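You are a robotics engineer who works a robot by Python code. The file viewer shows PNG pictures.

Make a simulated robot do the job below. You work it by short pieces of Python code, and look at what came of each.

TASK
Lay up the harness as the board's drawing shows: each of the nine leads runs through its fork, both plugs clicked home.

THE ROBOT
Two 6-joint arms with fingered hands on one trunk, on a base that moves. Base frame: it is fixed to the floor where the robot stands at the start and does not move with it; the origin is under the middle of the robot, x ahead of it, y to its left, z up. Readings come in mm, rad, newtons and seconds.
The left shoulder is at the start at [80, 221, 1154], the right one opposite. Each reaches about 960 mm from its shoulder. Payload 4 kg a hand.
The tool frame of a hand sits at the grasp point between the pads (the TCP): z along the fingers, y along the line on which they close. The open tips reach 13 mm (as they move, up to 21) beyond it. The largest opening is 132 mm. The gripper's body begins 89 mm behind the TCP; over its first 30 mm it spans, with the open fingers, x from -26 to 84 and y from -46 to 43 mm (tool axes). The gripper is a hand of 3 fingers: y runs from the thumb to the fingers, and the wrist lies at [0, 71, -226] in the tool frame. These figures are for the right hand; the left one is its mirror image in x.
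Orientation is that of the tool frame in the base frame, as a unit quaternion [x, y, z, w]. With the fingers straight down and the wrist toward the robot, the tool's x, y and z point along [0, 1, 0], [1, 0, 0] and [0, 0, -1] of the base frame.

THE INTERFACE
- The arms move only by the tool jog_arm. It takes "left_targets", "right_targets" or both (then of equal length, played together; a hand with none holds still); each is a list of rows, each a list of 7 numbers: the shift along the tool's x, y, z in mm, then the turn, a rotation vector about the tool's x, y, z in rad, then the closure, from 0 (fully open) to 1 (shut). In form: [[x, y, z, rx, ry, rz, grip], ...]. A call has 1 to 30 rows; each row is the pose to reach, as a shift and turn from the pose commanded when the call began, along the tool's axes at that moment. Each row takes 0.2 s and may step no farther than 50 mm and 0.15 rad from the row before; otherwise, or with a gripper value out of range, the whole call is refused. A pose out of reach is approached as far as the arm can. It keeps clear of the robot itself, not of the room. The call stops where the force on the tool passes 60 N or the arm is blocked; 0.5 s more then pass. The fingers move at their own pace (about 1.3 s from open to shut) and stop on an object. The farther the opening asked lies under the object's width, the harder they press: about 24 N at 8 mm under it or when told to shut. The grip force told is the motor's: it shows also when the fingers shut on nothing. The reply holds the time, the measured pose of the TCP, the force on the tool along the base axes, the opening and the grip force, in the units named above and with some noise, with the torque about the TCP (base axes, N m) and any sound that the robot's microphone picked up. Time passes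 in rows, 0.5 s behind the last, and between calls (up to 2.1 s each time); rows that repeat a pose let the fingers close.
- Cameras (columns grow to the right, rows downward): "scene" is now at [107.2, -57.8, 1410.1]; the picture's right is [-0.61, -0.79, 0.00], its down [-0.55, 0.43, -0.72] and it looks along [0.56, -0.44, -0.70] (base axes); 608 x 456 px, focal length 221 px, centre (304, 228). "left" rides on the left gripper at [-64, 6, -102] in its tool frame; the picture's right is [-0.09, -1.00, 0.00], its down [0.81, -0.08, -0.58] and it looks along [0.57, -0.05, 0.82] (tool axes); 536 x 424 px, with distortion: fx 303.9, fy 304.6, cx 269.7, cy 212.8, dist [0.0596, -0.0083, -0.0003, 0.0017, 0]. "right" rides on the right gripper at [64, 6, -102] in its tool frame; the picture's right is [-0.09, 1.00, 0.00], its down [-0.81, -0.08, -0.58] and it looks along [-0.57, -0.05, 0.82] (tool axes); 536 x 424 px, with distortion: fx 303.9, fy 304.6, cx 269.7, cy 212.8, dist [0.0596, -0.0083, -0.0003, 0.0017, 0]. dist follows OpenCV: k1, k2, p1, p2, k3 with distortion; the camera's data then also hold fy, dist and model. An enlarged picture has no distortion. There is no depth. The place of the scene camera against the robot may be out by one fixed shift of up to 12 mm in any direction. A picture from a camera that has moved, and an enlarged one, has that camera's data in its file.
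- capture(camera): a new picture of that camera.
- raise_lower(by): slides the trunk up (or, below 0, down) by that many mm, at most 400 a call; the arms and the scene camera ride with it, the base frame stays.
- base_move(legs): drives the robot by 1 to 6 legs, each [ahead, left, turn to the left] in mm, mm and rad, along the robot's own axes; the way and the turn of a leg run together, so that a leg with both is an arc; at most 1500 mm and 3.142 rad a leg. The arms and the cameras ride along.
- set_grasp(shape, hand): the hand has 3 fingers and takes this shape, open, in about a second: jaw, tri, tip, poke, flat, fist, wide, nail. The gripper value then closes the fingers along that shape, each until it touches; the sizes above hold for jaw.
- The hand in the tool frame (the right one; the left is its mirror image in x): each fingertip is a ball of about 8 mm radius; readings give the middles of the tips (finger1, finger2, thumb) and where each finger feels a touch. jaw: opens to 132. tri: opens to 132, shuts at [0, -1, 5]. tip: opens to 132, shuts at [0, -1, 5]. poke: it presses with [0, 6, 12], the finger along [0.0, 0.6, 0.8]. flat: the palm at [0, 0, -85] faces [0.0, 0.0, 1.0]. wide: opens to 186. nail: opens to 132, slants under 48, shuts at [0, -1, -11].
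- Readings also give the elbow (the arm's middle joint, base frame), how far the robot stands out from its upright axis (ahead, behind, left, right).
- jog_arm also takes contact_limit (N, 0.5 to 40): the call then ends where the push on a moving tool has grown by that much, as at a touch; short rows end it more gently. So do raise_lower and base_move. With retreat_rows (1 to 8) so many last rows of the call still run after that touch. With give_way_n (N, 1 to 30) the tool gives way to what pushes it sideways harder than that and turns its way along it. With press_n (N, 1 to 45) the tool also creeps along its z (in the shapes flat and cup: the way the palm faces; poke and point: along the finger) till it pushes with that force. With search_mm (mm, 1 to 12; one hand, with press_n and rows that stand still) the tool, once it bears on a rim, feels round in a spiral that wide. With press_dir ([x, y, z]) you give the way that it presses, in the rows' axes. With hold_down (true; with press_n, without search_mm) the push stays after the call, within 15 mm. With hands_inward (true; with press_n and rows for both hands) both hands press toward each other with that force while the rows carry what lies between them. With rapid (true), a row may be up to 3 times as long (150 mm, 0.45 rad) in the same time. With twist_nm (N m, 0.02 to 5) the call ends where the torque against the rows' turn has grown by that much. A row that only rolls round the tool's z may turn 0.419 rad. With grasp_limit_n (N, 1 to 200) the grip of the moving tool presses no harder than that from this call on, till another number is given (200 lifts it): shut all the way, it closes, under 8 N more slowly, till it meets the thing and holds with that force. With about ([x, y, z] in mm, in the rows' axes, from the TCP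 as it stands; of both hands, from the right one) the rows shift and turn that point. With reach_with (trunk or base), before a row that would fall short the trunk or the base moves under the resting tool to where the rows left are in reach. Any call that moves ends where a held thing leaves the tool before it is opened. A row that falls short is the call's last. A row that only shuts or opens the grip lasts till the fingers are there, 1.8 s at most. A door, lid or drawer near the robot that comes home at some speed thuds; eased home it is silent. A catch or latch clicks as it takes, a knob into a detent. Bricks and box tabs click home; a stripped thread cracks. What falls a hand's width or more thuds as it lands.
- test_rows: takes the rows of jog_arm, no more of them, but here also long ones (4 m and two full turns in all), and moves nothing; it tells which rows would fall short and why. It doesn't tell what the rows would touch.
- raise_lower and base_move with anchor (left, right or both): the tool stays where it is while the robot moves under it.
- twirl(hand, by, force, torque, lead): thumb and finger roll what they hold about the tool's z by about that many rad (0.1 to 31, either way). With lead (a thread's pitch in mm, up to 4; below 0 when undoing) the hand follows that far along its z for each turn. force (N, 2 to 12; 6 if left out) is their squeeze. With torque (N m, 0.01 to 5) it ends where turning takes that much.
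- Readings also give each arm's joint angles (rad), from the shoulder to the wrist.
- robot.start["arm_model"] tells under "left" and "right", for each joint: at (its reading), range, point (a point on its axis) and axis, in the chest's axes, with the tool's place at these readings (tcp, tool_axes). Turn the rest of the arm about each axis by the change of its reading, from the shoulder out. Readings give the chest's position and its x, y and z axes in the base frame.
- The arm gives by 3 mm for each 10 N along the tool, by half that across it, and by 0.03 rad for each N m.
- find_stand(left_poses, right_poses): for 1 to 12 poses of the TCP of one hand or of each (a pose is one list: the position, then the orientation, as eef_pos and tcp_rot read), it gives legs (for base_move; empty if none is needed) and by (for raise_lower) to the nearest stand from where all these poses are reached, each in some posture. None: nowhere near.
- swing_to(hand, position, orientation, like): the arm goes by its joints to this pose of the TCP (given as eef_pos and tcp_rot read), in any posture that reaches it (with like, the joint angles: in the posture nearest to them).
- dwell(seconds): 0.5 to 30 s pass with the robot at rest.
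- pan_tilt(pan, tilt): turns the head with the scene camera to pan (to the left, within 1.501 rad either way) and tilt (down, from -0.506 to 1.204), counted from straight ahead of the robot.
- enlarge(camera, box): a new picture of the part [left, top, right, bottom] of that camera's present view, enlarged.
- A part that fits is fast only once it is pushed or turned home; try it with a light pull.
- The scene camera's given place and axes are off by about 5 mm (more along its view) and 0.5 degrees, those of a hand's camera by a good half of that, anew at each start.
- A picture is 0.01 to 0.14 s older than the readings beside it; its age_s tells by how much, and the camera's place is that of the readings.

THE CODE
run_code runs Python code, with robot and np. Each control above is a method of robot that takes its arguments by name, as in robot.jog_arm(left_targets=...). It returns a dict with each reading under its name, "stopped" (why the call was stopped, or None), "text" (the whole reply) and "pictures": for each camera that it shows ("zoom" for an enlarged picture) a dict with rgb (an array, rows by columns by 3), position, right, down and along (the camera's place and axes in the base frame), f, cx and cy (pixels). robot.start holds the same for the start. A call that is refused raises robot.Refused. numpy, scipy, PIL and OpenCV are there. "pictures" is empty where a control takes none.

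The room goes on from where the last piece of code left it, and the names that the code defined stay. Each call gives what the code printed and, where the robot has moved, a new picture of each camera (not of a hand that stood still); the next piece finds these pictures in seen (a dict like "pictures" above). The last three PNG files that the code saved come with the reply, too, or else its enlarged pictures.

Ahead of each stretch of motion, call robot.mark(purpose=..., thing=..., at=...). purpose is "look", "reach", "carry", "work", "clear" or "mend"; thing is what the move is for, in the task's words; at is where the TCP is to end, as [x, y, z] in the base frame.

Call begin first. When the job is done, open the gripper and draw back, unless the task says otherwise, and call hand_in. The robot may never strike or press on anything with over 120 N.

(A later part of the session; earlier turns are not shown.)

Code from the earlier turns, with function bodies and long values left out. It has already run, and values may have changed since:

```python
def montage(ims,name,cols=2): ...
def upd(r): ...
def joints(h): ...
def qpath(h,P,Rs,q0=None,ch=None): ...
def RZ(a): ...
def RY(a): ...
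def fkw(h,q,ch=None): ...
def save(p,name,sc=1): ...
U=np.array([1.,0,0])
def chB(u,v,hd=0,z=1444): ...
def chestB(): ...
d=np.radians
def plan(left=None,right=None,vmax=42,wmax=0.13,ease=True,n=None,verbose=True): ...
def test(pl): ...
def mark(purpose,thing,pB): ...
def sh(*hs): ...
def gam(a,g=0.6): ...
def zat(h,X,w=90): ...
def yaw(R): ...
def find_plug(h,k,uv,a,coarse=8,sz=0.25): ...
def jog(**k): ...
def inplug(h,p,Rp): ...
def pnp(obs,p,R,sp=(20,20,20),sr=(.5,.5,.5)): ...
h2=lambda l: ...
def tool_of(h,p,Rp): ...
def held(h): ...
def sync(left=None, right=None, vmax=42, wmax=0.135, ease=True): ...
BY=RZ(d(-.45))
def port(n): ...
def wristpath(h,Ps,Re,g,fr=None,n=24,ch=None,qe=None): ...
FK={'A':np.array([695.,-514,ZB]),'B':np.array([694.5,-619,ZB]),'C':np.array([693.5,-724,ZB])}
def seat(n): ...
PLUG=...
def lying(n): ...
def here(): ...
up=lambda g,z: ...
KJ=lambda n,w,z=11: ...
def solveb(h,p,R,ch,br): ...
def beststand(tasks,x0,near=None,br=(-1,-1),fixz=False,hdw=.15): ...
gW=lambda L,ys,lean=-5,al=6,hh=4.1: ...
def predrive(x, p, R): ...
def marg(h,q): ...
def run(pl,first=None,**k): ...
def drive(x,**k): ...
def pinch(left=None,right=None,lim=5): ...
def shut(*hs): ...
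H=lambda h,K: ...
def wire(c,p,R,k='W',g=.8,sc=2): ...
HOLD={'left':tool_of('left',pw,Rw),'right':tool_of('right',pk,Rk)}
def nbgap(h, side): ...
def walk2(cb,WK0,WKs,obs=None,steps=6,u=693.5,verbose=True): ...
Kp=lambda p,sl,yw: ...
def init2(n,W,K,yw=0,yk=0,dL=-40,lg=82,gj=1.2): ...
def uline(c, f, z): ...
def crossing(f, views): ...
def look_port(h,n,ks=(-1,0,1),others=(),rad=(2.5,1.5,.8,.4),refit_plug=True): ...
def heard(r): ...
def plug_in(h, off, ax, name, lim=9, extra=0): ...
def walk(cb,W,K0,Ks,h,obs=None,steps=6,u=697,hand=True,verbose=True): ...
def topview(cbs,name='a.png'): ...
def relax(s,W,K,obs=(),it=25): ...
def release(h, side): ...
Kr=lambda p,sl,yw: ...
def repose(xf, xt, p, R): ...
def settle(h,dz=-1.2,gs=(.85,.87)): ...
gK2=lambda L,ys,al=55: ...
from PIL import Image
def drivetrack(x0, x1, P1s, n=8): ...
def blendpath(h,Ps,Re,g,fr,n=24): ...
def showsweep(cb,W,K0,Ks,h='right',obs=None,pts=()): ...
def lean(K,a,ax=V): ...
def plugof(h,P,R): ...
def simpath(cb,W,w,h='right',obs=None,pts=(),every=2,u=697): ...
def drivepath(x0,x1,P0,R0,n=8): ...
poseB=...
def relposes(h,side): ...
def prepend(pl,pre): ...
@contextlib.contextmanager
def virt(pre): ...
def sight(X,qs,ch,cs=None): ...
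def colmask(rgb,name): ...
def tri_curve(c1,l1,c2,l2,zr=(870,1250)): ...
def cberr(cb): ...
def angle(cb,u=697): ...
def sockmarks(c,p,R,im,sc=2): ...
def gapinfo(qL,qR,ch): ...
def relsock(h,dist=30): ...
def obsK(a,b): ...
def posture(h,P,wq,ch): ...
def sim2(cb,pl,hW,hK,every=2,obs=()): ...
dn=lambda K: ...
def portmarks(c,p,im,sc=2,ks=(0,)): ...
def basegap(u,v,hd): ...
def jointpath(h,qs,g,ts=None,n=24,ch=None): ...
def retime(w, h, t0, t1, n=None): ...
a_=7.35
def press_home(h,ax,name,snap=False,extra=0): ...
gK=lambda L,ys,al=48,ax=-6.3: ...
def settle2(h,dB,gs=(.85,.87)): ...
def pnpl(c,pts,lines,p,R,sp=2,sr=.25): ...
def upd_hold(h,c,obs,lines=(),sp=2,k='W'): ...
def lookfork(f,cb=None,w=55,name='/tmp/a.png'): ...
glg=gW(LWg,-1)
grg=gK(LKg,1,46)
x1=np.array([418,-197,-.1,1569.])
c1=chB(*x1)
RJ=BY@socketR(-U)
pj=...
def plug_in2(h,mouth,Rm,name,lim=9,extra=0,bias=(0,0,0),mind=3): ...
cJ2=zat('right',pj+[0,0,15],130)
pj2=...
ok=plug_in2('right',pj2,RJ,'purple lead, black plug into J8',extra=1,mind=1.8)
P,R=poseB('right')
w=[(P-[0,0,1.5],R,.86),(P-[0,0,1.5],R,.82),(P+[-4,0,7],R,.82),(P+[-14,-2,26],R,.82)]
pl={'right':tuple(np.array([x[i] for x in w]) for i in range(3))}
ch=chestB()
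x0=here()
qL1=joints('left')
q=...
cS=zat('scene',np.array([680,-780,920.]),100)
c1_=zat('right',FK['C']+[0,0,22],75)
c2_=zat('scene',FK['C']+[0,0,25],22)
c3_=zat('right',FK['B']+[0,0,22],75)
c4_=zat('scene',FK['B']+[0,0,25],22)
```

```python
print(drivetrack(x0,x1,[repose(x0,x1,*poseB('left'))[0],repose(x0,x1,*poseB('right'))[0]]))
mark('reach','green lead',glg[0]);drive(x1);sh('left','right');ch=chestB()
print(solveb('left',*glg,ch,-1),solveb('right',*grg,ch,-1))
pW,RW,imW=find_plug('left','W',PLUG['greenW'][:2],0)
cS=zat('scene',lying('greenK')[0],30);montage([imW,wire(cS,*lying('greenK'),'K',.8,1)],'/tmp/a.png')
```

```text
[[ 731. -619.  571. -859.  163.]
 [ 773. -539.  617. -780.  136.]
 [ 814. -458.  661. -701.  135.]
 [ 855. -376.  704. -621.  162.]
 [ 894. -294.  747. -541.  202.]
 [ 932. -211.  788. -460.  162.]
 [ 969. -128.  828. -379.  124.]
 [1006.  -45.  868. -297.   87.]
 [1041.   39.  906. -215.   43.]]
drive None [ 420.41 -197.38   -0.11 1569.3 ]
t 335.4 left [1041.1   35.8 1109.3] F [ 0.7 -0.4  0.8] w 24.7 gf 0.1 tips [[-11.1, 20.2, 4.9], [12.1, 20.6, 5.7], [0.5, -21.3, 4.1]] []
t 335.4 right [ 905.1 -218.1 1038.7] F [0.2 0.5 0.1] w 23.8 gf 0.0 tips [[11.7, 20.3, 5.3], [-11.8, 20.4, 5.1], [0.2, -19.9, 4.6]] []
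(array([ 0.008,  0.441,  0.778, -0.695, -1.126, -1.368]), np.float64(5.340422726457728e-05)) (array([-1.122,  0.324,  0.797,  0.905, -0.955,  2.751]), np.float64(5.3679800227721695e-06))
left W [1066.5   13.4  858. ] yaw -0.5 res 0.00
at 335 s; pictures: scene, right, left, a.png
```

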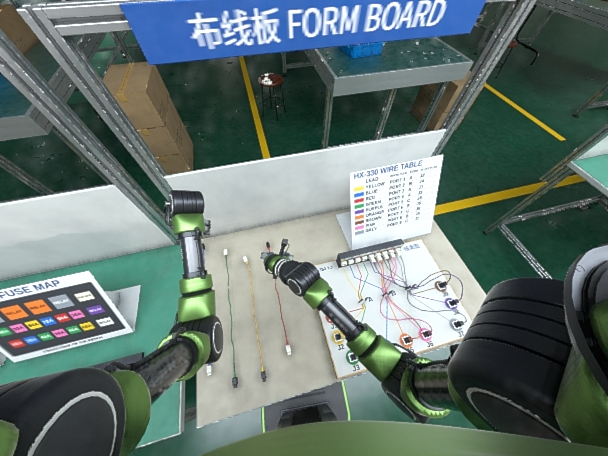

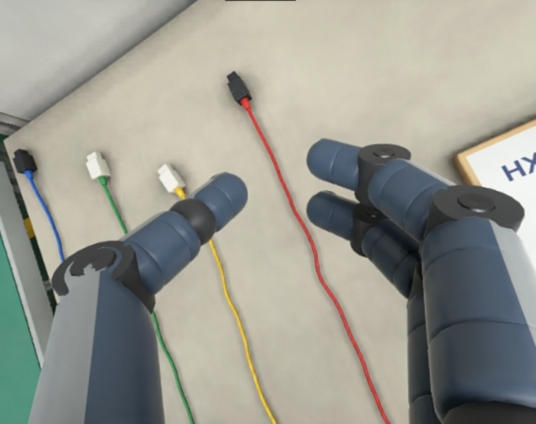

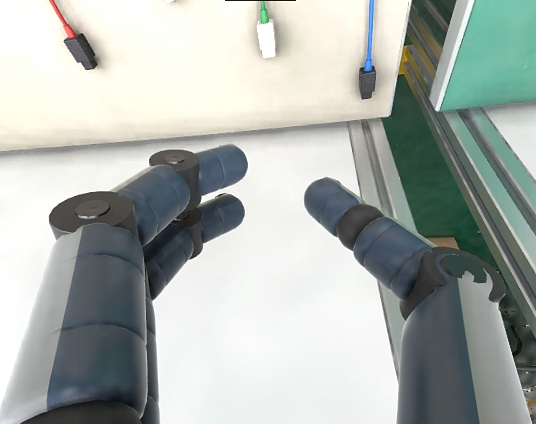

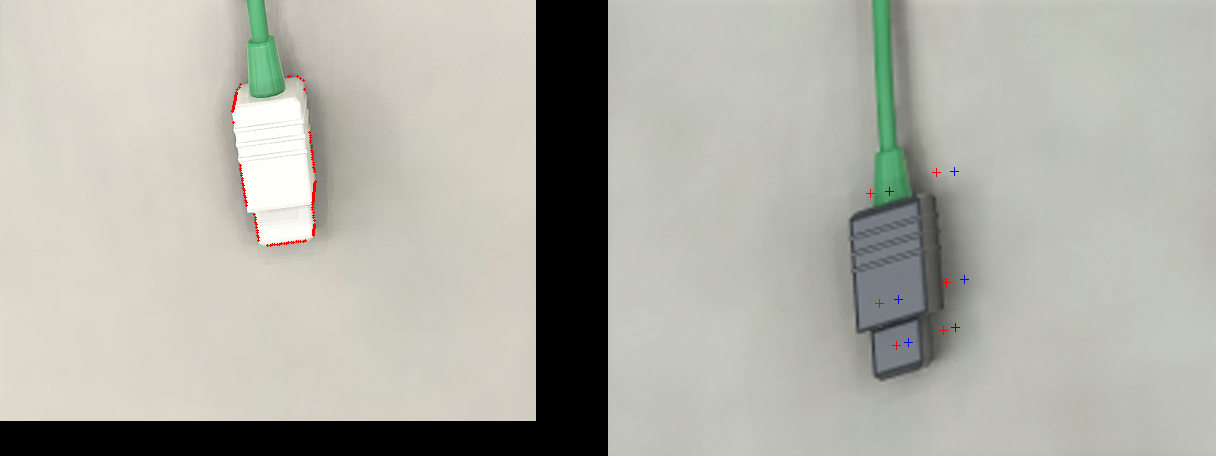

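```python
LW=(np.r_[pW[:2]+[1,0],858.],RW);LK=(np.array([558.5,20.5,857.8]),RZ(np.pi));gl=gW(LW,-1);gr=gK(LK,1,46,-5.8)
p0=poseB('right')[0];l0=poseB('left')[0];hr=up(gr,18);hl=up(gl,15)
qe=solveb('right',*hr,ch,-1)[0];print(qe)
wr=wristpath('right',[[740,-160,985],[600,-40,925],hr[0]],hr[1],.82,fr=[.45,.88,1],qe=qe)
wl=blendpath('left',[l0*.55+hl[0]*.45+[10,8,0],hl[0]+[0,2,35],hl[0]],hl[1],.82,fr=[.5,.95,1])
pl=sync(wl,wr);print(np.c_[pl['left'][0],pl['right'][0]].round(0))
QL=qpath('left',*pl['left'][:2],ch=ch)[0];QR=qpath('right',*pl['right'][:2],ch=ch)[0];print([gapinfo(a,b,ch)[0] for a,b in zip(QL,QR)]);test(pl)
```

```text
[-1.131  0.287  0.913  0.864 -0.999  2.83 ]
left rows 14 ikerr 0.000 marg 0.40 dq 0.08 low 87 qend [ 0.01  0.4   0.89 -0.67 -1.17 -1.43]
right rows 14 ikerr 0.000 marg 0.17 dq 0.22 low 32 qend [-1.13  0.29  0.91  0.86 -1.    2.83]
armgap 31 at 13
dist [303. 336. 372. 407. 444. 475. 494.]
[[1044.   36. 1097.  886. -215. 1033.]
 [1050.   36. 1074.  847. -205. 1022.]
 [1054.   35. 1051.  811. -192. 1010.]
 [1058.   35. 1030.  776. -178.  998.]
 [1059.   34. 1009.  744. -162.  986.]
 [1059.   32.  988.  710. -142.  974.]
 [1059.   29.  968.  679. -118.  962.]
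 [1059.   24.  950.  649.  -92.  950.]
 [1058.   20.  932.  623.  -66.  938.]
 [1058.   17.  919.  604.  -45.  928.]
 [1058.   16.  902.  585.  -18.  912.]
 [1058.   15.  888.  569.    7.  897.]
 [1058.   15.  882.  564.   19.  889.]
 [1058.   15.  881.  564.   22.  886.]]
[131, 126, 120, 115, 110, 102, 93, 79, 66, 60, 48, 35, 32, 31]
every row is in reach
at 335 s; pictures: scene
```

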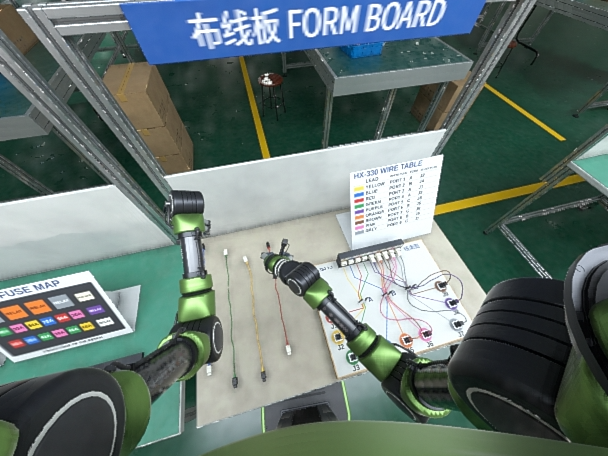

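```python
mark('reach','green lead, both plugs',gl[0]);r=run(pl);sh('left','right')
pW,RW,imW=find_plug('left','W',LW[0][:2],0,coarse=4)
cK=zat('right',LK[0],120);Image.fromarray(wire(cK,*LK,'K',.6)).save('/tmp/a.png');Image.fromarray(imW).save('/tmp/b.png')
```

```text
['stops so far: 1']
t 338.8 left [1057.8   16.4  880.4] F [ 0.3 -0.2 -0.4] w 24.7 gf 0.0 tips [[-11.1, 20.2, 4.9], [12.1, 20.6, 5.7], [0.5, -21.3, 4.1]] []
t 338.8 right [566.4  25.2 884.4] F [ 0.8 -0.1  0.3] w 23.8 gf 0.0 tips [[11.7, 20.3, 5.3], [-11.8, 20.4, 5.1], [0.2, -19.9, 4.6]] []
left W [1065.9   13.8  857.9] yaw -1.0 res 0.03
at 339 s; pictures: scene, right, left, a.png, b.png
```

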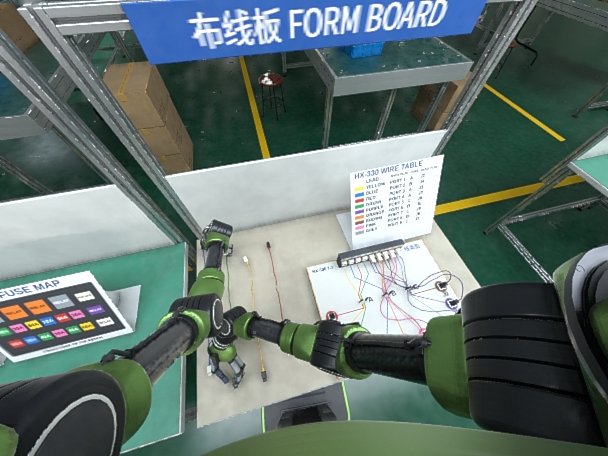

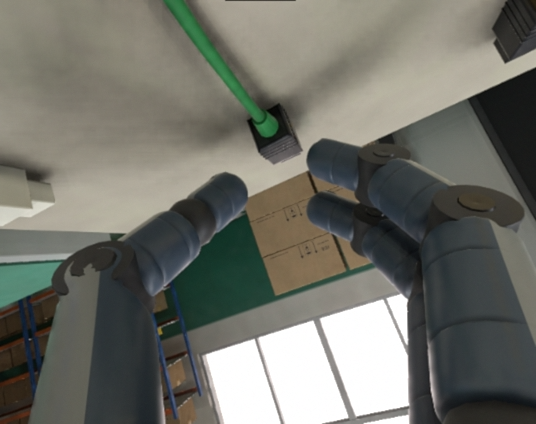

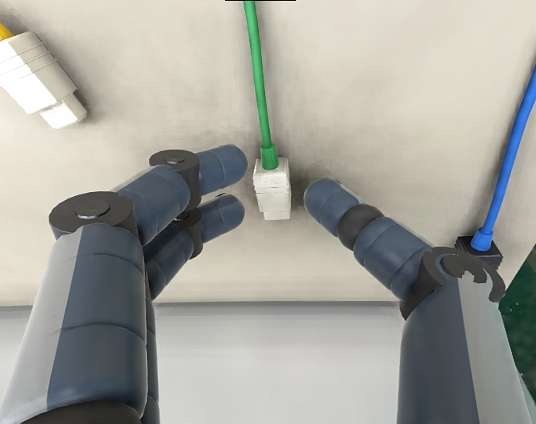

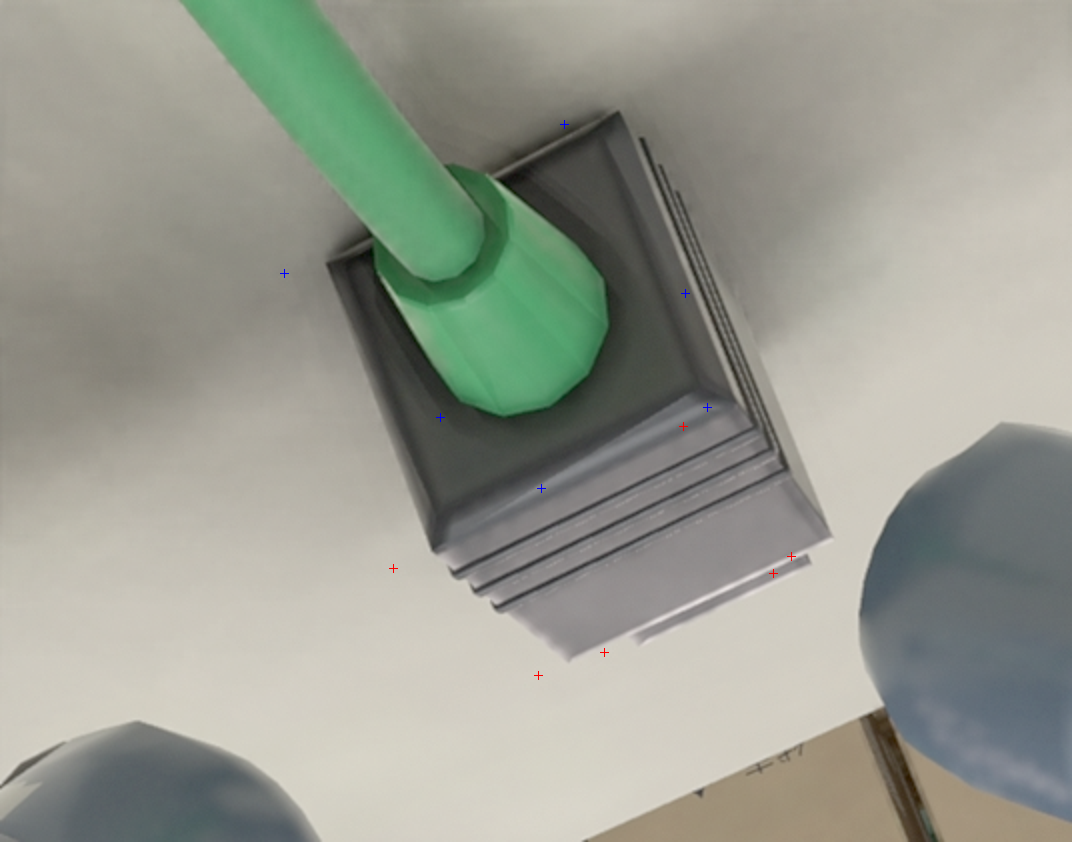

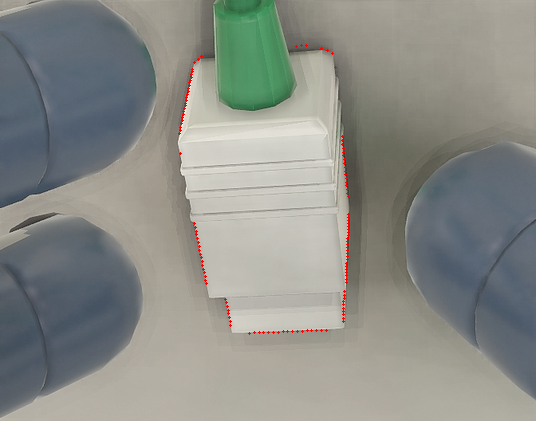

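```python
p2,R2=pnp([(cK,h2([((-9.6,-a_,a_),(433,550)),((-9.6,a_,a_),(739,402)),((-9.6,-a_,-a_),(327,263)),((-9.6,a_,-a_),(620,110)),((11,-a_,a_),(569,660)),((11,a_,a_),(833,538)),((19.3,-4.9,5.1),(640,645)),((19.3,4.9,5.1),(812,563)),((-21.1,0,0),(440,232))]))],*LK,sp=(4,4,1.),sr=(.02,.02,.3));print(p2,yaw(R2))
LK=(np.r_[p2[:2],857.8],RZ(d(yaw(R2))));LW=(np.r_[pW[:2],858.],RW);gl=gW(LW,-1);gr=gK(LK,1,46,-5.6)
assert abs(p2[0]-560)<5
r=pinch(left=gl,right=gr);print(poseB('left')[0]-gl[0],poseB('right')[0]-gr[0])
```

```text
pnp rms mm 0.09
[560.109  18.011 858.939] 179.2999160111877
['stops so far: 1']
t 340.2 left [1058.1   17.2  865.7] F [-0.2  0.6  1.1] w 25.0 gf 0.1 tips [[-11.1, 20.2, 4.9], [12.1, 20.6, 5.7], [0.5, -21.3, 4.1]] [('left_touch', [None, None, [-4.2, -22.6, 14.1]])]
t 340.2 right [564.5  21.1 869.6] F [-1.7  1.4  3.4] w 23.7 gf 0.1 tips [[11.7, 20.3, 5.3], [-11.8, 20.4, 5.1], [-0.6, -19.6, 3.8]] [('right_touch', [None, None, [5.3, -22.5, 13.6]])]
[ 1.294  1.973 -0.163] [-0.484  1.323  1.738]
at 340 s; pictures: scene, right, left
```

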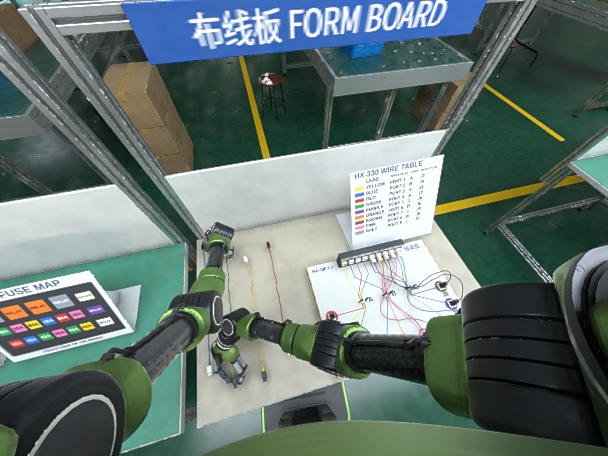

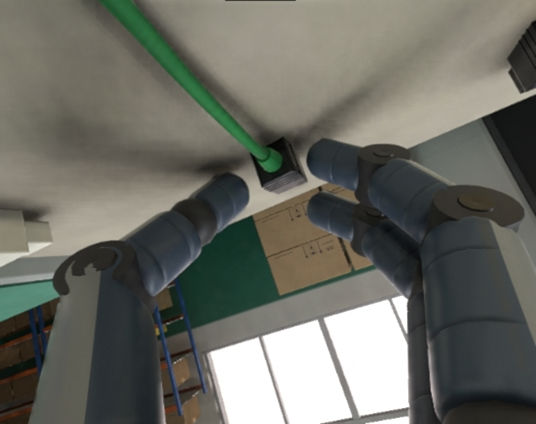

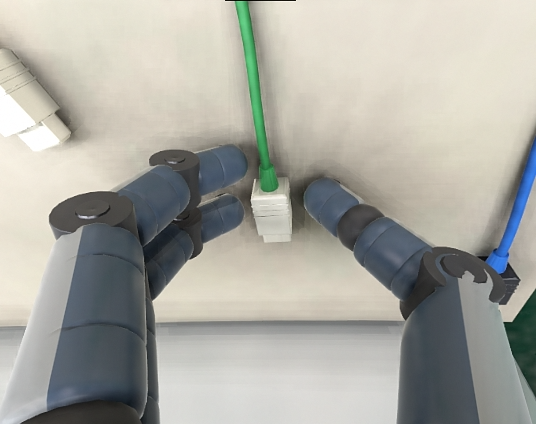

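```python
jog(left_targets=settle2('left',[0,-1.6,-1.3]),right_targets=settle2('right',[.6,-1.2,-.4],(.86,.88)));sh('left','right')
HOLD['left']=tool_of('left',*LW);HOLD['right']=tool_of('right',*LK);inplug('left',*LW);inplug('right',*LK)
S4=seat(4);x0=here()
W2=(np.array([815,-560,952.]),BY@RZ(d(-18))@RY(d(-10)));K2=Kp([455,-430,1012],60,-20);K3=Kp([480,-420,1000],64,-22)
tk=[dict(left=H('left',W2),right=H('right',K2)),dict(left=H('left',S4),right=H('right',K3)),dict(right=H('right',KJ(3,-U)))]
for z in (x0[3],1470):
  for x0_ in((200,-300,-.5,z),(220,-200,-.8,z)):
    x2=beststand(tk,x0_,near=(300,-250,-.3,z),br=(-1,-1),fixz=True)
```

```text
['stops so far: 1']
t 341.8 left [1057.1   13.7  865.6] F [ 0.1 -1.   0.5] w 16.0 gf 23.9 tips [[-12.3, 12.0, 4.2], [11.8, 14.1, 4.7], [0.3, -11.1, 1.8]] [('left_touch', [[-10.4, 7.5, 5.4], [11.5, 8.2, 3.2], [1.2, -4.5, 2.1]])]
t 341.8 right [564.   19.2 867.7] F [-0.4 -0.   3.3] w 13.8 gf 23.8 tips [[12.9, 14.3, 3.9], [-12.0, 4.6, 0.0], [0.4, -8.1, 0.9]] [('right_touch', [[8.8, 9.2, 3.0], [-6.9, 0.9, 9.0], [2.0, -4.1, 1.9]])]
left tips [[-22.9, -9.7, 2.7], [0.0, -16.9, 5.2], [-5.9, 10.3, 5.2]] touch [[-20.0, -5.8, 1.5], [0.9, -11.0, 6.3], [-6.4, 3.7, 5.4]]
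right tips [[-5.6, 16.8, 2.4], [5.1, -1.5, 19.1], [-5.6, -8.6, 6.8]] touch [[-5.0, 10.5, 4.4], [7.3, -3.1, 8.5], [-4.9, -4.3, 6.2]]
stand [ 291.27 -285.57   -0.78 1569.3 ] marg 0.30 gap 81 basegap 85
    {'left': [-0.3, 0.19, 1.39, -0.72, -1.71, -0.99], 'right': [-1.0, -0.6, 2.26, 0.36, -0.91, 2.33]}
    {'left': [-0.21, 0.53, 0.75, -0.52, -1.68, -0.71], 'right': [-1.09, -0.56, 2.19, 0.23, -0.79, 2.46]}
    {'right': [-1.0, -0.51, 1.64, 1.59, -0.44, 0.59]}
stand [ 291.54 -287.69   -0.77 1569.3 ] marg 0.30 gap 80 basegap 86
    {'left': [-0.3, 0.19, 1.39, -0.72, -1.71, -0.99], 'right': [-1.01, -0.6, 2.26, 0.35, -0.91, 2.35]}
    {'left': [-0.22, 0.53, 0.75, -0.52, -1.68, -0.72], 'right': [-1.11, -0.56, 2.19, 0.21, -0.79, 2.48]}
    {'right': [-1.02, -0.51, 1.64, 1.6, -0.42, 0.59]}
stand [ 215.26 -230.39   -0.84 1470.  ] marg 0.20 gap 50 basegap 153
    {'left': [-0.16, 0.4, 1.38, -0.75, -1.8, -1.19], 'right': [-0.73, -0.28, 2.36, 0.51, -1.42, 2.21]}
    {'left': [-0.1, 0.76, 0.66, -0.55, -1.76, -0.83], 'right': [-0.81, -0.28, 2.3, 0.43, -1.27, 2.24]}
    {'right': [-0.71, -0.39, 1.88, 1.12, -0.86, 1.04]}
stand [ 215.65 -230.78   -0.84 1470.  ] marg 0.20 gap 50 basegap 153
    {'left': [-0.16, 0.4, 1.38, -0.75, -1.8, -1.19], 'right': [-0.73, -0.29, 2.36, 0.51, -1.42, 2.21]}
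    {'left': [-0.1, 0.76, 0.66, -0.55, -1.76, -0.83], 'right': [-0.81, -0.28, 2.3, 0.43, -1.26, 2.24]}
    {'right': [-0.71, -0.39, 1.88, 1.12, -0.86, 1.04]}
at 342 s; pictures: scene, right, left
```

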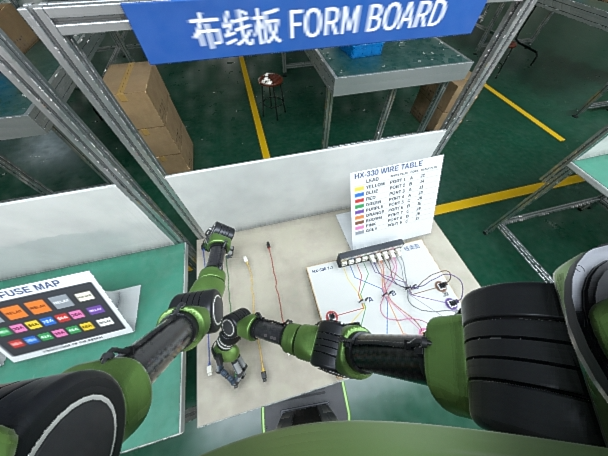

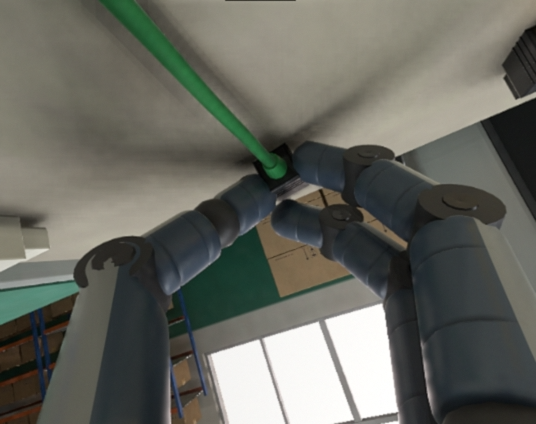

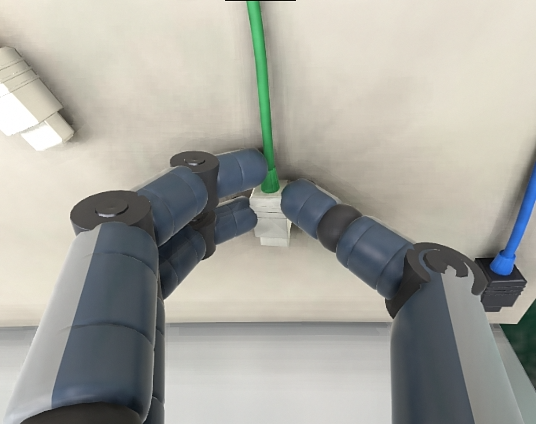

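```python
x2=np.array([285,-280,-.78,x0[3]]);c2=chB(*x2);ch=chestB()
Wc=(np.array([812,-565,1085.]),BY@RZ(d(-22))@RY(d(-18)));Kc=Kp([440,-425,1100],52,-22)
for h,K in(('left',Wc),('right',Kc)): q=solveb(h,*H(h,K),c2,-1);print(h,q,marg(h,q[0]))
cb=init2('green',Wc,Kc,dL=-42,lg=80);print('zmin',cb.X[cb.X[:,2].argmin()].round(),cb.at(697).round())
gL=predrive(x2,*H('left',Wc));gR=predrive(x2,*H('right',Kc));print(gL[0],gR[0])
print(drivetrack(x0,x2,[Wc[0],Kc[0]]))
p0=poseB('right')[0];l0=poseB('left')[0]
wl=blendpath('left',[l0+[-2,0,35],l0+[-6,-8,110],(l0+gL[0])/2+[5,5,75],gL[0]],gL[1],1,fr=[.02,.2,.7,1],n=28)
wr=blendpath('right',[p0+[4,-6,35],p0+[22,-45,105],(p0+gR[0])/2+[15,-25,62],gR[0]],gR[1],1,fr=[.12,.45,.8,1],n=28)
pl=sync(wl,wr);cb=init2('green',held('left'),held('right'),dL=-39);cbc=sim2(cb,pl,'left','right')
QL=qpath('left',*pl['left'][:2],ch=ch)[0];QR=qpath('right',*pl['right'][:2],ch=ch)[0];print([gapinfo(a,b,ch)[0] for a,b in zip(QL,QR)]);print(QR.round(2))
```

```text
left (array([-0.34 ,  0.164,  1.773, -0.852, -1.855, -1.205]), np.float64(1.047995779797632e-06)) 0.1524036701895355
right (array([-0.928, -0.498,  2.499,  0.374, -1.348,  2.493]), np.float64(8.511937903615984e-05)) 0.06710298024493566
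zmin [ 640. -500.  976.] [ 697. -518.  991.]
[1003.422  -94.537 1089.509] [ 629.57  -212.865 1109.154]
[[1014.  -91.  635. -213.   41.]
 [1007. -156.  619. -245.   50.]
 [ 994. -220.  601. -277.   53.]
 [ 977. -283.  580. -307.   56.]
 [ 954. -344.  557. -335.   61.]
 [ 926. -404.  531. -361.   67.]
 [ 893. -460.  503. -384.   73.]
 [ 856. -514.  474. -406.   81.]
 [ 815. -564.  442. -424.   89.]]
left rows 11 ikerr 0.000 marg 0.15 dq 0.17 low 87 qend [-0.34  0.17  1.77 -0.85 -1.85 -1.21]
right rows 11 ikerr 0.000 marg 0.04 dq 0.25 low 35 qend [-0.93 -0.5   2.5   0.37 -1.35  2.49]
armgap -28 at 4
dist [491. 476. 456. 435. 410. 393.]
1 low [816.  11. 852.] T 269 at697 [ 12. 873.]
3 low [839.  -9. 890.] T 293 at697 [-18. 939.]
5 low [842. -48. 926.] T 275 at697 [ -71. 1003.]
7 low [853. -87. 955.] T 292 at697 [-130. 1062.]
9 low [ 842. -136.  972.] T 278 at697 [-185. 1107.]
[30, 0, -20, -27, -28, -14, 5, 20, 40, 55, 61]
[[-1.14  0.23  1.01  0.82 -0.98  2.85]
 [-1.16  0.15  1.26  0.69 -1.04  2.93]
 [-1.18  0.07  1.47  0.57 -1.1   2.96]
 [-1.18 -0.01  1.67  0.48 -1.16  2.96]
 [-1.18 -0.09  1.85  0.41 -1.22  2.93]
 [-1.16 -0.17  2.    0.37 -1.26  2.87]
 [-1.13 -0.25  2.14  0.33 -1.28  2.8 ]
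 [-1.09 -0.33  2.27  0.33 -1.31  2.72]
 [-1.02 -0.4   2.38  0.34 -1.33  2.63]
 [-0.96 -0.47  2.46  0.36 -1.35  2.54]
 [-0.93 -0.5   2.5   0.37 -1.35  2.49]]
at 342 s; pictures: none, as the robot has not moved
```

```python
Kc=Kp([452,-428,1095],50,-20);gR=predrive(x2,*H('right',Kc))
wl=blendpath('left',[l0+[-2,3,28],l0+[-5,5,85],[1040,-25,1040],gL[0]],gL[1],1,fr=[.0,.15,.65,1],n=28)
wr=blendpath('right',[p0+[4,-45,28],p0+[30,-135,85],[618,-195,1035],gR[0]],gR[1],1,fr=[.2,.55,.85,1],n=28)
pl=sync(wl,wr);cbc=sim2(cb,pl,'left','right',every=1)
QL=qpath('left',*pl['left'][:2],ch=ch)[0];QR=qpath('right',*pl['right'][:2],ch=ch)[0];print([gapinfo(a,b,ch)[0] for a,b in zip(QL,QR)]);print(QR.round(2));print(np.c_[pl['left'][0],pl['right'][0]].round(0))
```

```text
left rows 11 ikerr 0.000 marg 0.15 dq 0.12 low 78 qend [-0.34  0.17  1.77 -0.85 -1.85 -1.21]
right rows 11 ikerr 0.000 marg 0.11 dq 0.30 low 27 qend [-0.87 -0.43  2.45  0.44 -1.42  2.44]
armgap 35 at 1
dist [492. 485. 477. 467. 419. 380.]
0 low [897.  38. 852.] T 140 at697 [ 24. 853.]
1 low [863.  15. 852.] T 151 at697 [-13. 861.]
2 low [835. -16. 852.] T 357 at697 [-40. 881.]
3 low [839. -30. 867.] T 349 at697 [-69. 907.]
4 low [842. -44. 890.] T 341 at697 [-99. 938.]
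5 low [844. -63. 915.] T 334 at697 [-128.  970.]
6 low [860. -76. 939.] T 315 at697 [-156. 1004.]
7 low [859. -98. 955.] T 289 at697 [-176. 1044.]
8 low [ 855. -119.  961.] T 275 at697 [-186. 1080.]
9 low [ 848. -135.  963.] T 274 at697 [-191. 1104.]
10 low [ 844. -142.  964.] T 277 at697 [-192. 1115.]
[41, 35, 39, 50, 59, 70, 84, 80, 67, 56, 49]
[[-1.13  0.22  1.    0.83 -0.97  2.82]
 [-1.13  0.07  1.29  0.71 -1.04  2.86]
 [-1.11 -0.04  1.51  0.62 -1.09  2.84]
 [-1.08 -0.14  1.69  0.56 -1.13  2.79]
 [-1.04 -0.23  1.86  0.52 -1.17  2.72]
 [-1.   -0.32  2.01  0.5  -1.22  2.65]
 [-0.95 -0.39  2.15  0.48 -1.26  2.57]
 [-0.91 -0.44  2.28  0.46 -1.3   2.5 ]
 [-0.89 -0.45  2.37  0.45 -1.36  2.46]
 [-0.87 -0.44  2.43  0.44 -1.4   2.45]
 [-0.87 -0.43  2.45  0.44 -1.42  2.44]]
[[1056.   15.  872.  565.    8.  875.]
 [1055.   17.  893.  568.  -25.  895.]
 [1054.   18.  911.  575.  -56.  914.]
 [1053.   18.  932.  586.  -90.  934.]
 [1052.   18.  955.  596. -121.  957.]
 [1049.    9.  984.  603. -152.  982.]
 [1045.   -7. 1015.  611. -180. 1010.]
 [1038.  -31. 1047.  621. -197. 1043.]
 [1024.  -60. 1071.  631. -205. 1075.]
 [1010.  -83. 1085.  638. -208. 1095.]
 [1003.  -95. 1090.  641. -208. 1104.]]
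at 342 s; pictures: none, as the robot has not moved
```

```python
mark('carry','green lead',gL[0]);r=run(pl);sh('left','right')
if not r['stopped']:
    mark('carry','green lead',H('left',Wc)[0]);drive(x2);sh('left','right')
pw,Rw=held('left');pk,Rk=held('right')
cW=zat('left',pw+Rw[:,0]*2,125);cK=zat('right',pk,125)
Image.fromarray(wire(cW,pw,Rw,'W')).save('/tmp/a.png');Image.fromarray(wire(cK,pk,Rk,'K',.6)).save('/tmp/b.png')
```

```text
['stops so far: 1']
t 345.2 left [1005.2  -94.5 1088.6] F [-0.3  0.5 -0.7] w 15.6 gf 24.3 tips [[-11.4, 10.9, 3.4], [11.8, 14.1, 4.7], [0.3, -11.1, 1.8]] [('left_touch', [[-11.1, 6.7, 6.4], [11.1, 9.1, 2.8], [1.3, -4.9, 1.6]])]
t 345.2 right [ 641.7 -210.  1105.2] F [ 0.5  0.4 -0.3] w 10.6 gf 24.5 tips [[12.0, 15.6, 5.0], [-11.6, 1.7, 0.9], [-0.1, -8.0, 0.8]] [('right_touch', [[8.8, 10.4, 3.7], [-7.4, -0.1, 7.2], [2.5, -3.6, 1.4]])]
drive None [ 283.03 -282.16   -0.77 1568.7 ]
t 348.2 left [ 803.6 -562.9 1089.4] F [ 0.1 -0.3 -0.3] w 15.5 gf 24.0 tips [[-11.4, 10.9, 3.4], [11.8, 14.1, 4.7], [0.3, -11.1, 1.8]] [('left_touch', [[-11.3, 5.8, 6.1], [10.5, 9.7, 2.2], [0.6, -4.8, 2.5]])]
t 348.2 right [ 446.9 -428.6 1104.9] F [-1.  -0.9  0.4] w 10.2 gf 23.9 tips [[11.4, 14.0, 3.8], [-12.3, 1.4, 2.4], [0.5, -8.9, 1.4]] [('right_touch', [[8.4, 10.2, 3.9], [-7.3, 0.0, 9.0], [3.5, -3.4, 1.6]])]
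at 350 s; pictures: scene, right, left, a.png, b.png
```

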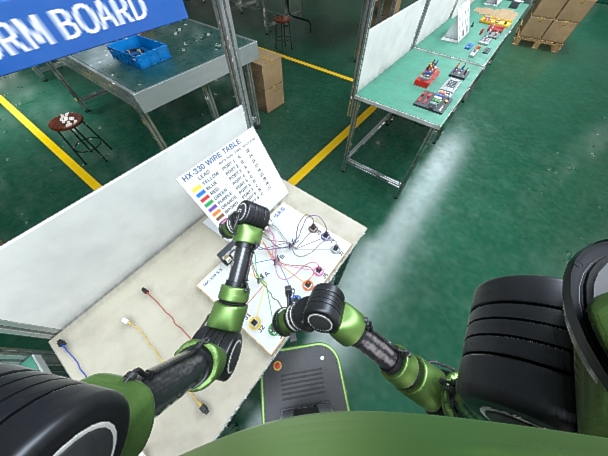

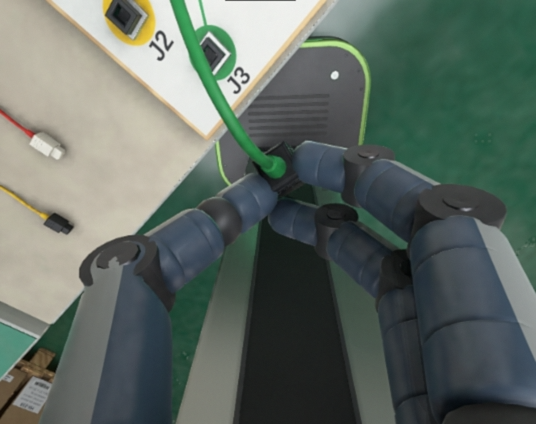

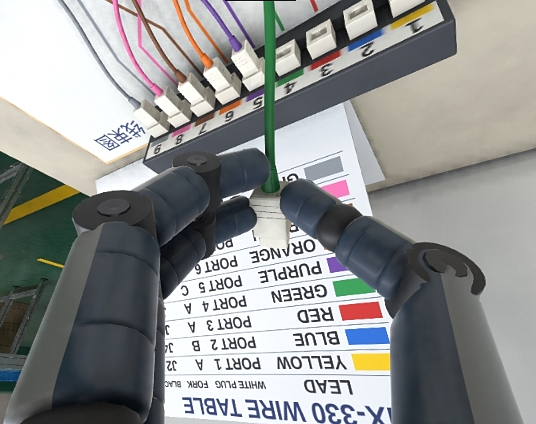

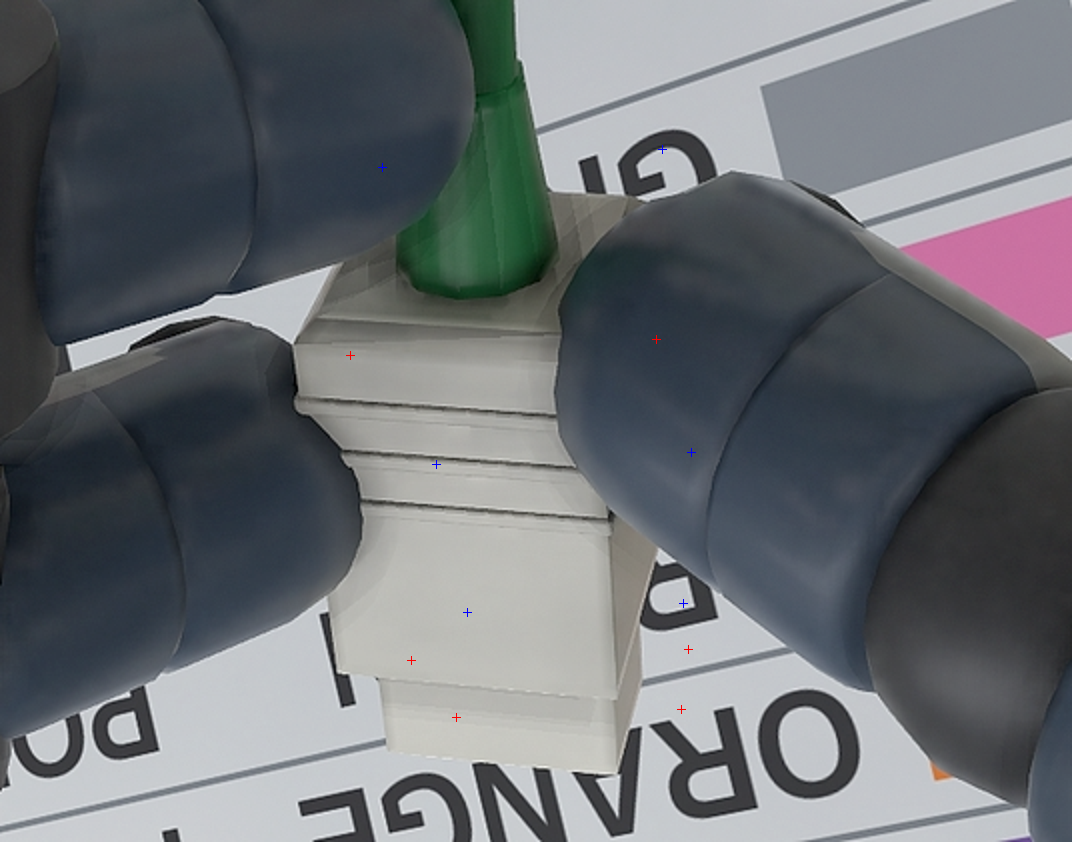

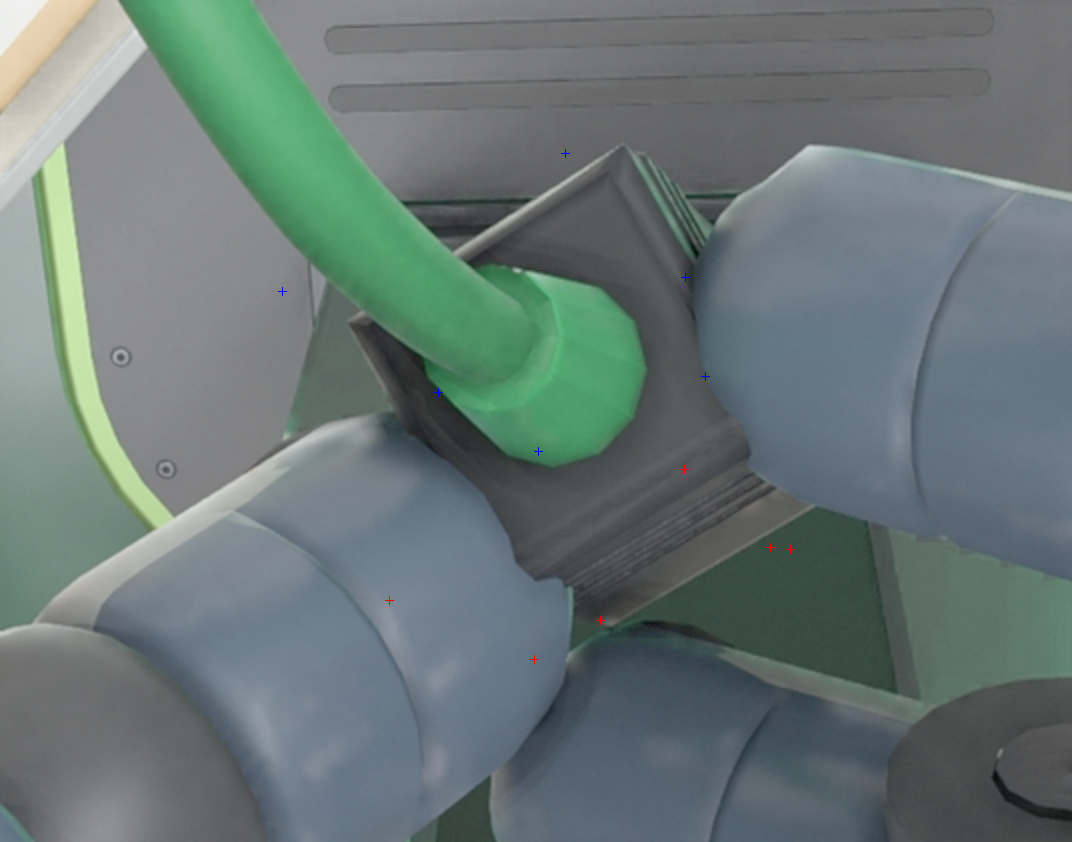

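```python
imW=upd_hold('left',cW,[((11,-7.3,7.8),(338,672)),((11,7.3,7.8),(616,700)),((19.3,-6.3,4.2),(388,750)),((19.3,6.3,4.2),(616,775)),((19.3,6.3,-4.2),(642,683)),((-9.6,-7.3,7.8),(295,345)),((-11,-6.1,6.6),(320,318)),((-9.6,7.3,-7.8),(645,203)),((-11,0,0),(477,250))])
imK=upd_hold('right',cK,[((-9.6,a_,-a_),(625,143)),((-9.6,-a_,-a_),(348,321)),((11,-a_,a_),(610,628)),((-21.1,0,0),(491,335)),((-11,0,0),(556,372))],[((11,-a_,a_),(11,a_,a_),[(812,508)]),((-9.6,-a_,a_),(-9.6,a_,a_),[(750,455),(540,580)])],k='K')
print(nbgap('left',-1));ch=chestB();Wn,Kn=held('left'),held('right');cb=init2('green',Wn,Kn,dL=-42,lg=80);print(cb.at(697))
W1=(np.array([815,-563,1020.]),BY@RZ(d(-22))@RY(d(-16)));K1=Kp([440,-420,1065],54,-20)
cb1,tr=walk2(cb,(Wn,Kn),[(W1,K1)],(),u=697)
pl=plan(left=[(*H('left',W1),1)],right=[(*H('right',K1),1)],vmax=30)
print(solveb('left',*H('left',S4),ch,-1),solveb('right',*H('right',KJ(3,-U)),ch,-1))
print('sight',sight(FK['A']+[0,0,55],dict(left=solveb('left',*H('left',W1),ch,-1)[0],right=solveb('right',*H('right',K1),ch,-1)[0]),ch))
```

```text
rms 0.17
left [ 2.  -2.4  0.1] [ 8.5 -6.6 -1.7]
left tips [[-23.1, -6.3, 7.1], [-0.9, -13.6, 7.3], [-7.8, 13.1, 4.0]] touch [[-22.2, -2.1, 3.3], [-1.4, -8.6, 8.7], [-8.6, 6.9, 4.8]]
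rms 0.03
right [0.2 3.5 0.5] [-7.4  6.  -0.6]
right tips [[-5.5, 12.0, 3.9], [4.3, -10.1, 15.7], [-6.1, -13.5, 3.4]] touch [[-4.5, 7.3, 4.3], [6.3, -8.5, 7.7], [-6.5, -7.2, 3.5]]
[11.7, 0.2, 29.4]
[ 697.    -520.477  981.853]
[ 815. -563. 1020.] [ 440. -420. 1065.] [(-519, 975), (-518, 968), (-517, 962), (-516, 955), (-515, 948), (-513, 941)] T 290
left rows 4 ikerr 0.000 marg 0.18 dq 0.10 low 208 qend [-0.22  0.15  1.66 -0.6  -1.73 -1.19]
right rows 4 ikerr 0.000 marg 0.12 dq 0.09 low 271 qend [-1.03 -0.43  2.38  0.24 -1.35  2.65]
armgap 53
(array([-0.129,  0.498,  0.842, -0.368, -1.638, -0.808]), np.float64(3.952955282151001e-05)) (array([-1.115, -0.478,  1.69 ,  1.034, -0.263,  1.296]), np.float64(3.647488201510767e-05))
sight 36.4775593952874
at 350 s; pictures: none, as the robot has not moved
```

```python
mark('carry','green lead over fork A',pl['left'][0][-1]);r=run(pl);sh('left','right')
cb1.relax(held('left'),held('right'),(),60);print(cb1.at(697))
cS=lookfork('A',cb1,45)
```

```text
['stops so far: 1']
t 352.3 left [ 805.8 -554.9 1022.4] F [-0.2  0.9  0.6] w 15.4 gf 23.8 tips [[-11.4, 10.9, 3.4], [11.8, 14.1, 4.7], [-0.5, -9.7, 1.0]] [('left_touch', [[-9.8, 5.6, 5.8], [11.0, 9.1, 3.4], [1.3, -4.6, 1.5]])]
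t 352.3 right [ 441.  -411.9 1074.7] F [-0.4 -0.2  0.4] w 9.2 gf 24.8 tips [[11.4, 14.0, 3.8], [-12.0, 4.7, 2.6], [0.5, -8.9, 1.4]] [('right_touch', [[9.3, 9.0, 3.7], [-6.2, 1.6, 12.1], [3.3, -3.9, 2.1]])]
[ 697.    -512.195  938.254]
at 353 s; pictures: scene, right, left, a.png
```

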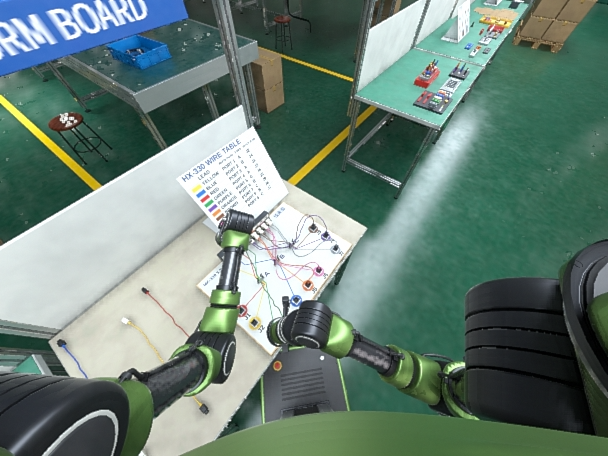

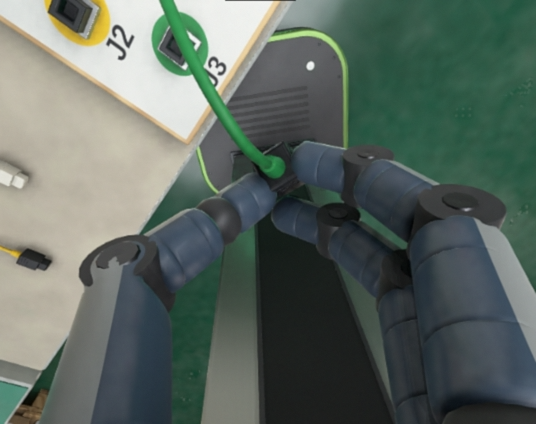

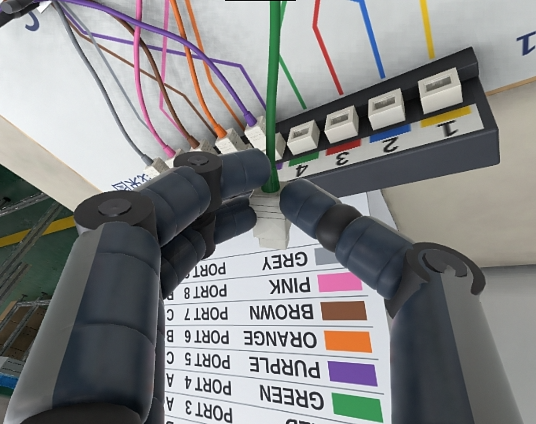

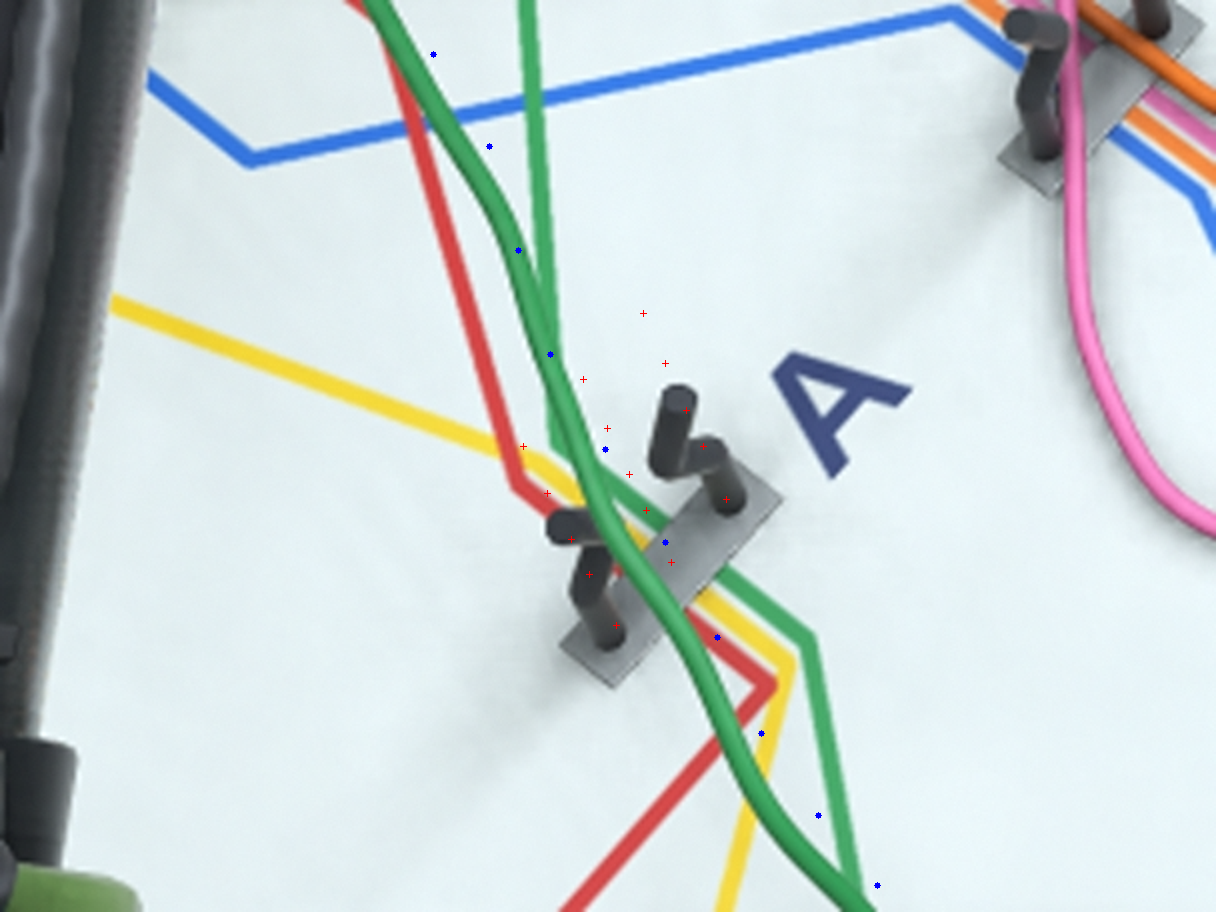

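```python
Wn,Kn=held('left'),held('right');pre4=(S4[0]+BY@np.array([-19,1.5,2]),S4[1])
Ws=[(Wn[0]+[0,-6,-16],Wn[1]),(Wn[0]+[-2,-6,-62],BY@RZ(d(-22))@RY(d(-10))),(np.array([820,-578,925.]),BY@RZ(d(-8))),pre4]
Ks=[(Kn[0]+[3,-6,-13],Kn[1]),Kp(Kn[0]+[20,-8,-52],60,-20),Kp([478,-424,998],64,-20),Kp([486,-420,992],66,-20)]
cb2,tr=walk2(cb1,(Wn,Kn),list(zip(Ws,Ks)),(),u=697)
pl=plan(left=[(*H('left',W),1) for W in Ws],right=[(*H('right',K),1) for K in Ks],vmax=20)
print(np.c_[pl['left'][0],pl['right'][0]].round())
```

```text
[ 816. -568. 1001.] [ 445. -425. 1053.] [(-513, 936), (-514, 933), (-515, 930), (-516, 927), (-517, 925), (-518, 922)] T 291
[ 814. -568.  955.] [ 462. -427. 1014.] [(-518, 914), (-518, 907), (-517, 899), (-518, 892), (-517, 884), (-516, 880)] T 251
[ 820. -578.  925.] [ 478. -424.  998.] [(-521, 880), (-529, 881), (-540, 882), (-550, 882), (-558, 882), (-565, 882)] T 214
[ 828. -585.  901.] [ 486. -420.  992.] [(-569, 881), (-572, 879), (-575, 878), (-577, 877), (-580, 875), (-583, 874)] T 218
left rows 9 ikerr 0.000 marg 0.28 dq 0.13 low 104 qend [-0.16  0.44  0.93 -0.36 -1.68 -0.8 ]
right rows 9 ikerr 0.000 marg 0.21 dq 0.07 low 193 qend [-1.11 -0.45  2.13  0.11 -0.92  2.61]
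armgap 58
[[ 806. -559. 1014.  442. -415. 1070.]
 [ 806. -561.  997.  445. -418. 1059.]
 [ 805. -561.  979.  449. -419. 1047.]
 [ 804. -561.  962.  453. -419. 1036.]
 [ 806. -564.  950.  458. -420. 1026.]
 [ 808. -570.  941.  465. -419. 1016.]
 [ 812. -576.  927.  473. -417. 1008.]
 [ 816. -580.  915.  480. -414. 1002.]
 [ 818. -582.  910.  483. -413. 1000.]]
at 353 s; pictures: none, as the robot has not moved
```

```python
Ks=[(Kn[0]+[3,-6,-13],Kn[1]),Kp(Kn[0]+[14,-8,-52],60,-20),Kp([462,-424,1004],63,-20),Kp([465,-422,1000],64,-20)]
pl=plan(left=[(*H('left',W),1) for W in Ws],right=[(*H('right',K),1) for K in Ks],vmax=20)
mark('carry','green lead into fork A, white plug to port 4',pl['left'][0][-1]);r=run(pl);sh('left','right')
cS=lookfork('A',None,40,'/tmp/b.png')
pw,Rw=held('left');cW=zat('left',pw+Rw[:,0]*14,150);Image.fromarray(portmarks(cW,port(4),wire(cW,pw,Rw,'W',1.))).save('/tmp/a.png')
```

```text
left rows 9 ikerr 0.000 marg 0.28 dq 0.13 low 104 qend [-0.16  0.44  0.93 -0.36 -1.68 -0.8 ]
right rows 9 ikerr 0.000 marg 0.20 dq 0.07 low 203 qend [-1.11 -0.49  2.19  0.13 -0.96  2.62]
armgap 58
['stops so far: 1']
t 356.4 left [ 818.6 -582.2  912.5] F [-0.9  0.2 -0.5] w 14.9 gf 24.3 tips [[-12.3, 9.4, 3.4], [11.1, 14.2, 4.1], [-0.5, -9.7, 1.0]] [('left_touch', [[-9.9, 6.4, 9.0], [11.1, 10.8, 3.9], [1.0, -3.6, 1.9]])]
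t 356.4 right [ 462.2 -414.6 1007.2] F [-0.1  0.6  0. ] w 9.8 gf 24.3 tips [[10.9, 13.1, 4.0], [-12.5, 3.7, 3.0], [-0.1, -10.0, 2.2]] [('right_touch', [[9.3, 9.4, 4.2], [-8.0, 1.4, 12.2], [2.6, -4.2, 2.1]])]
at 356 s; pictures: scene, right, left, b.png, a.png
```

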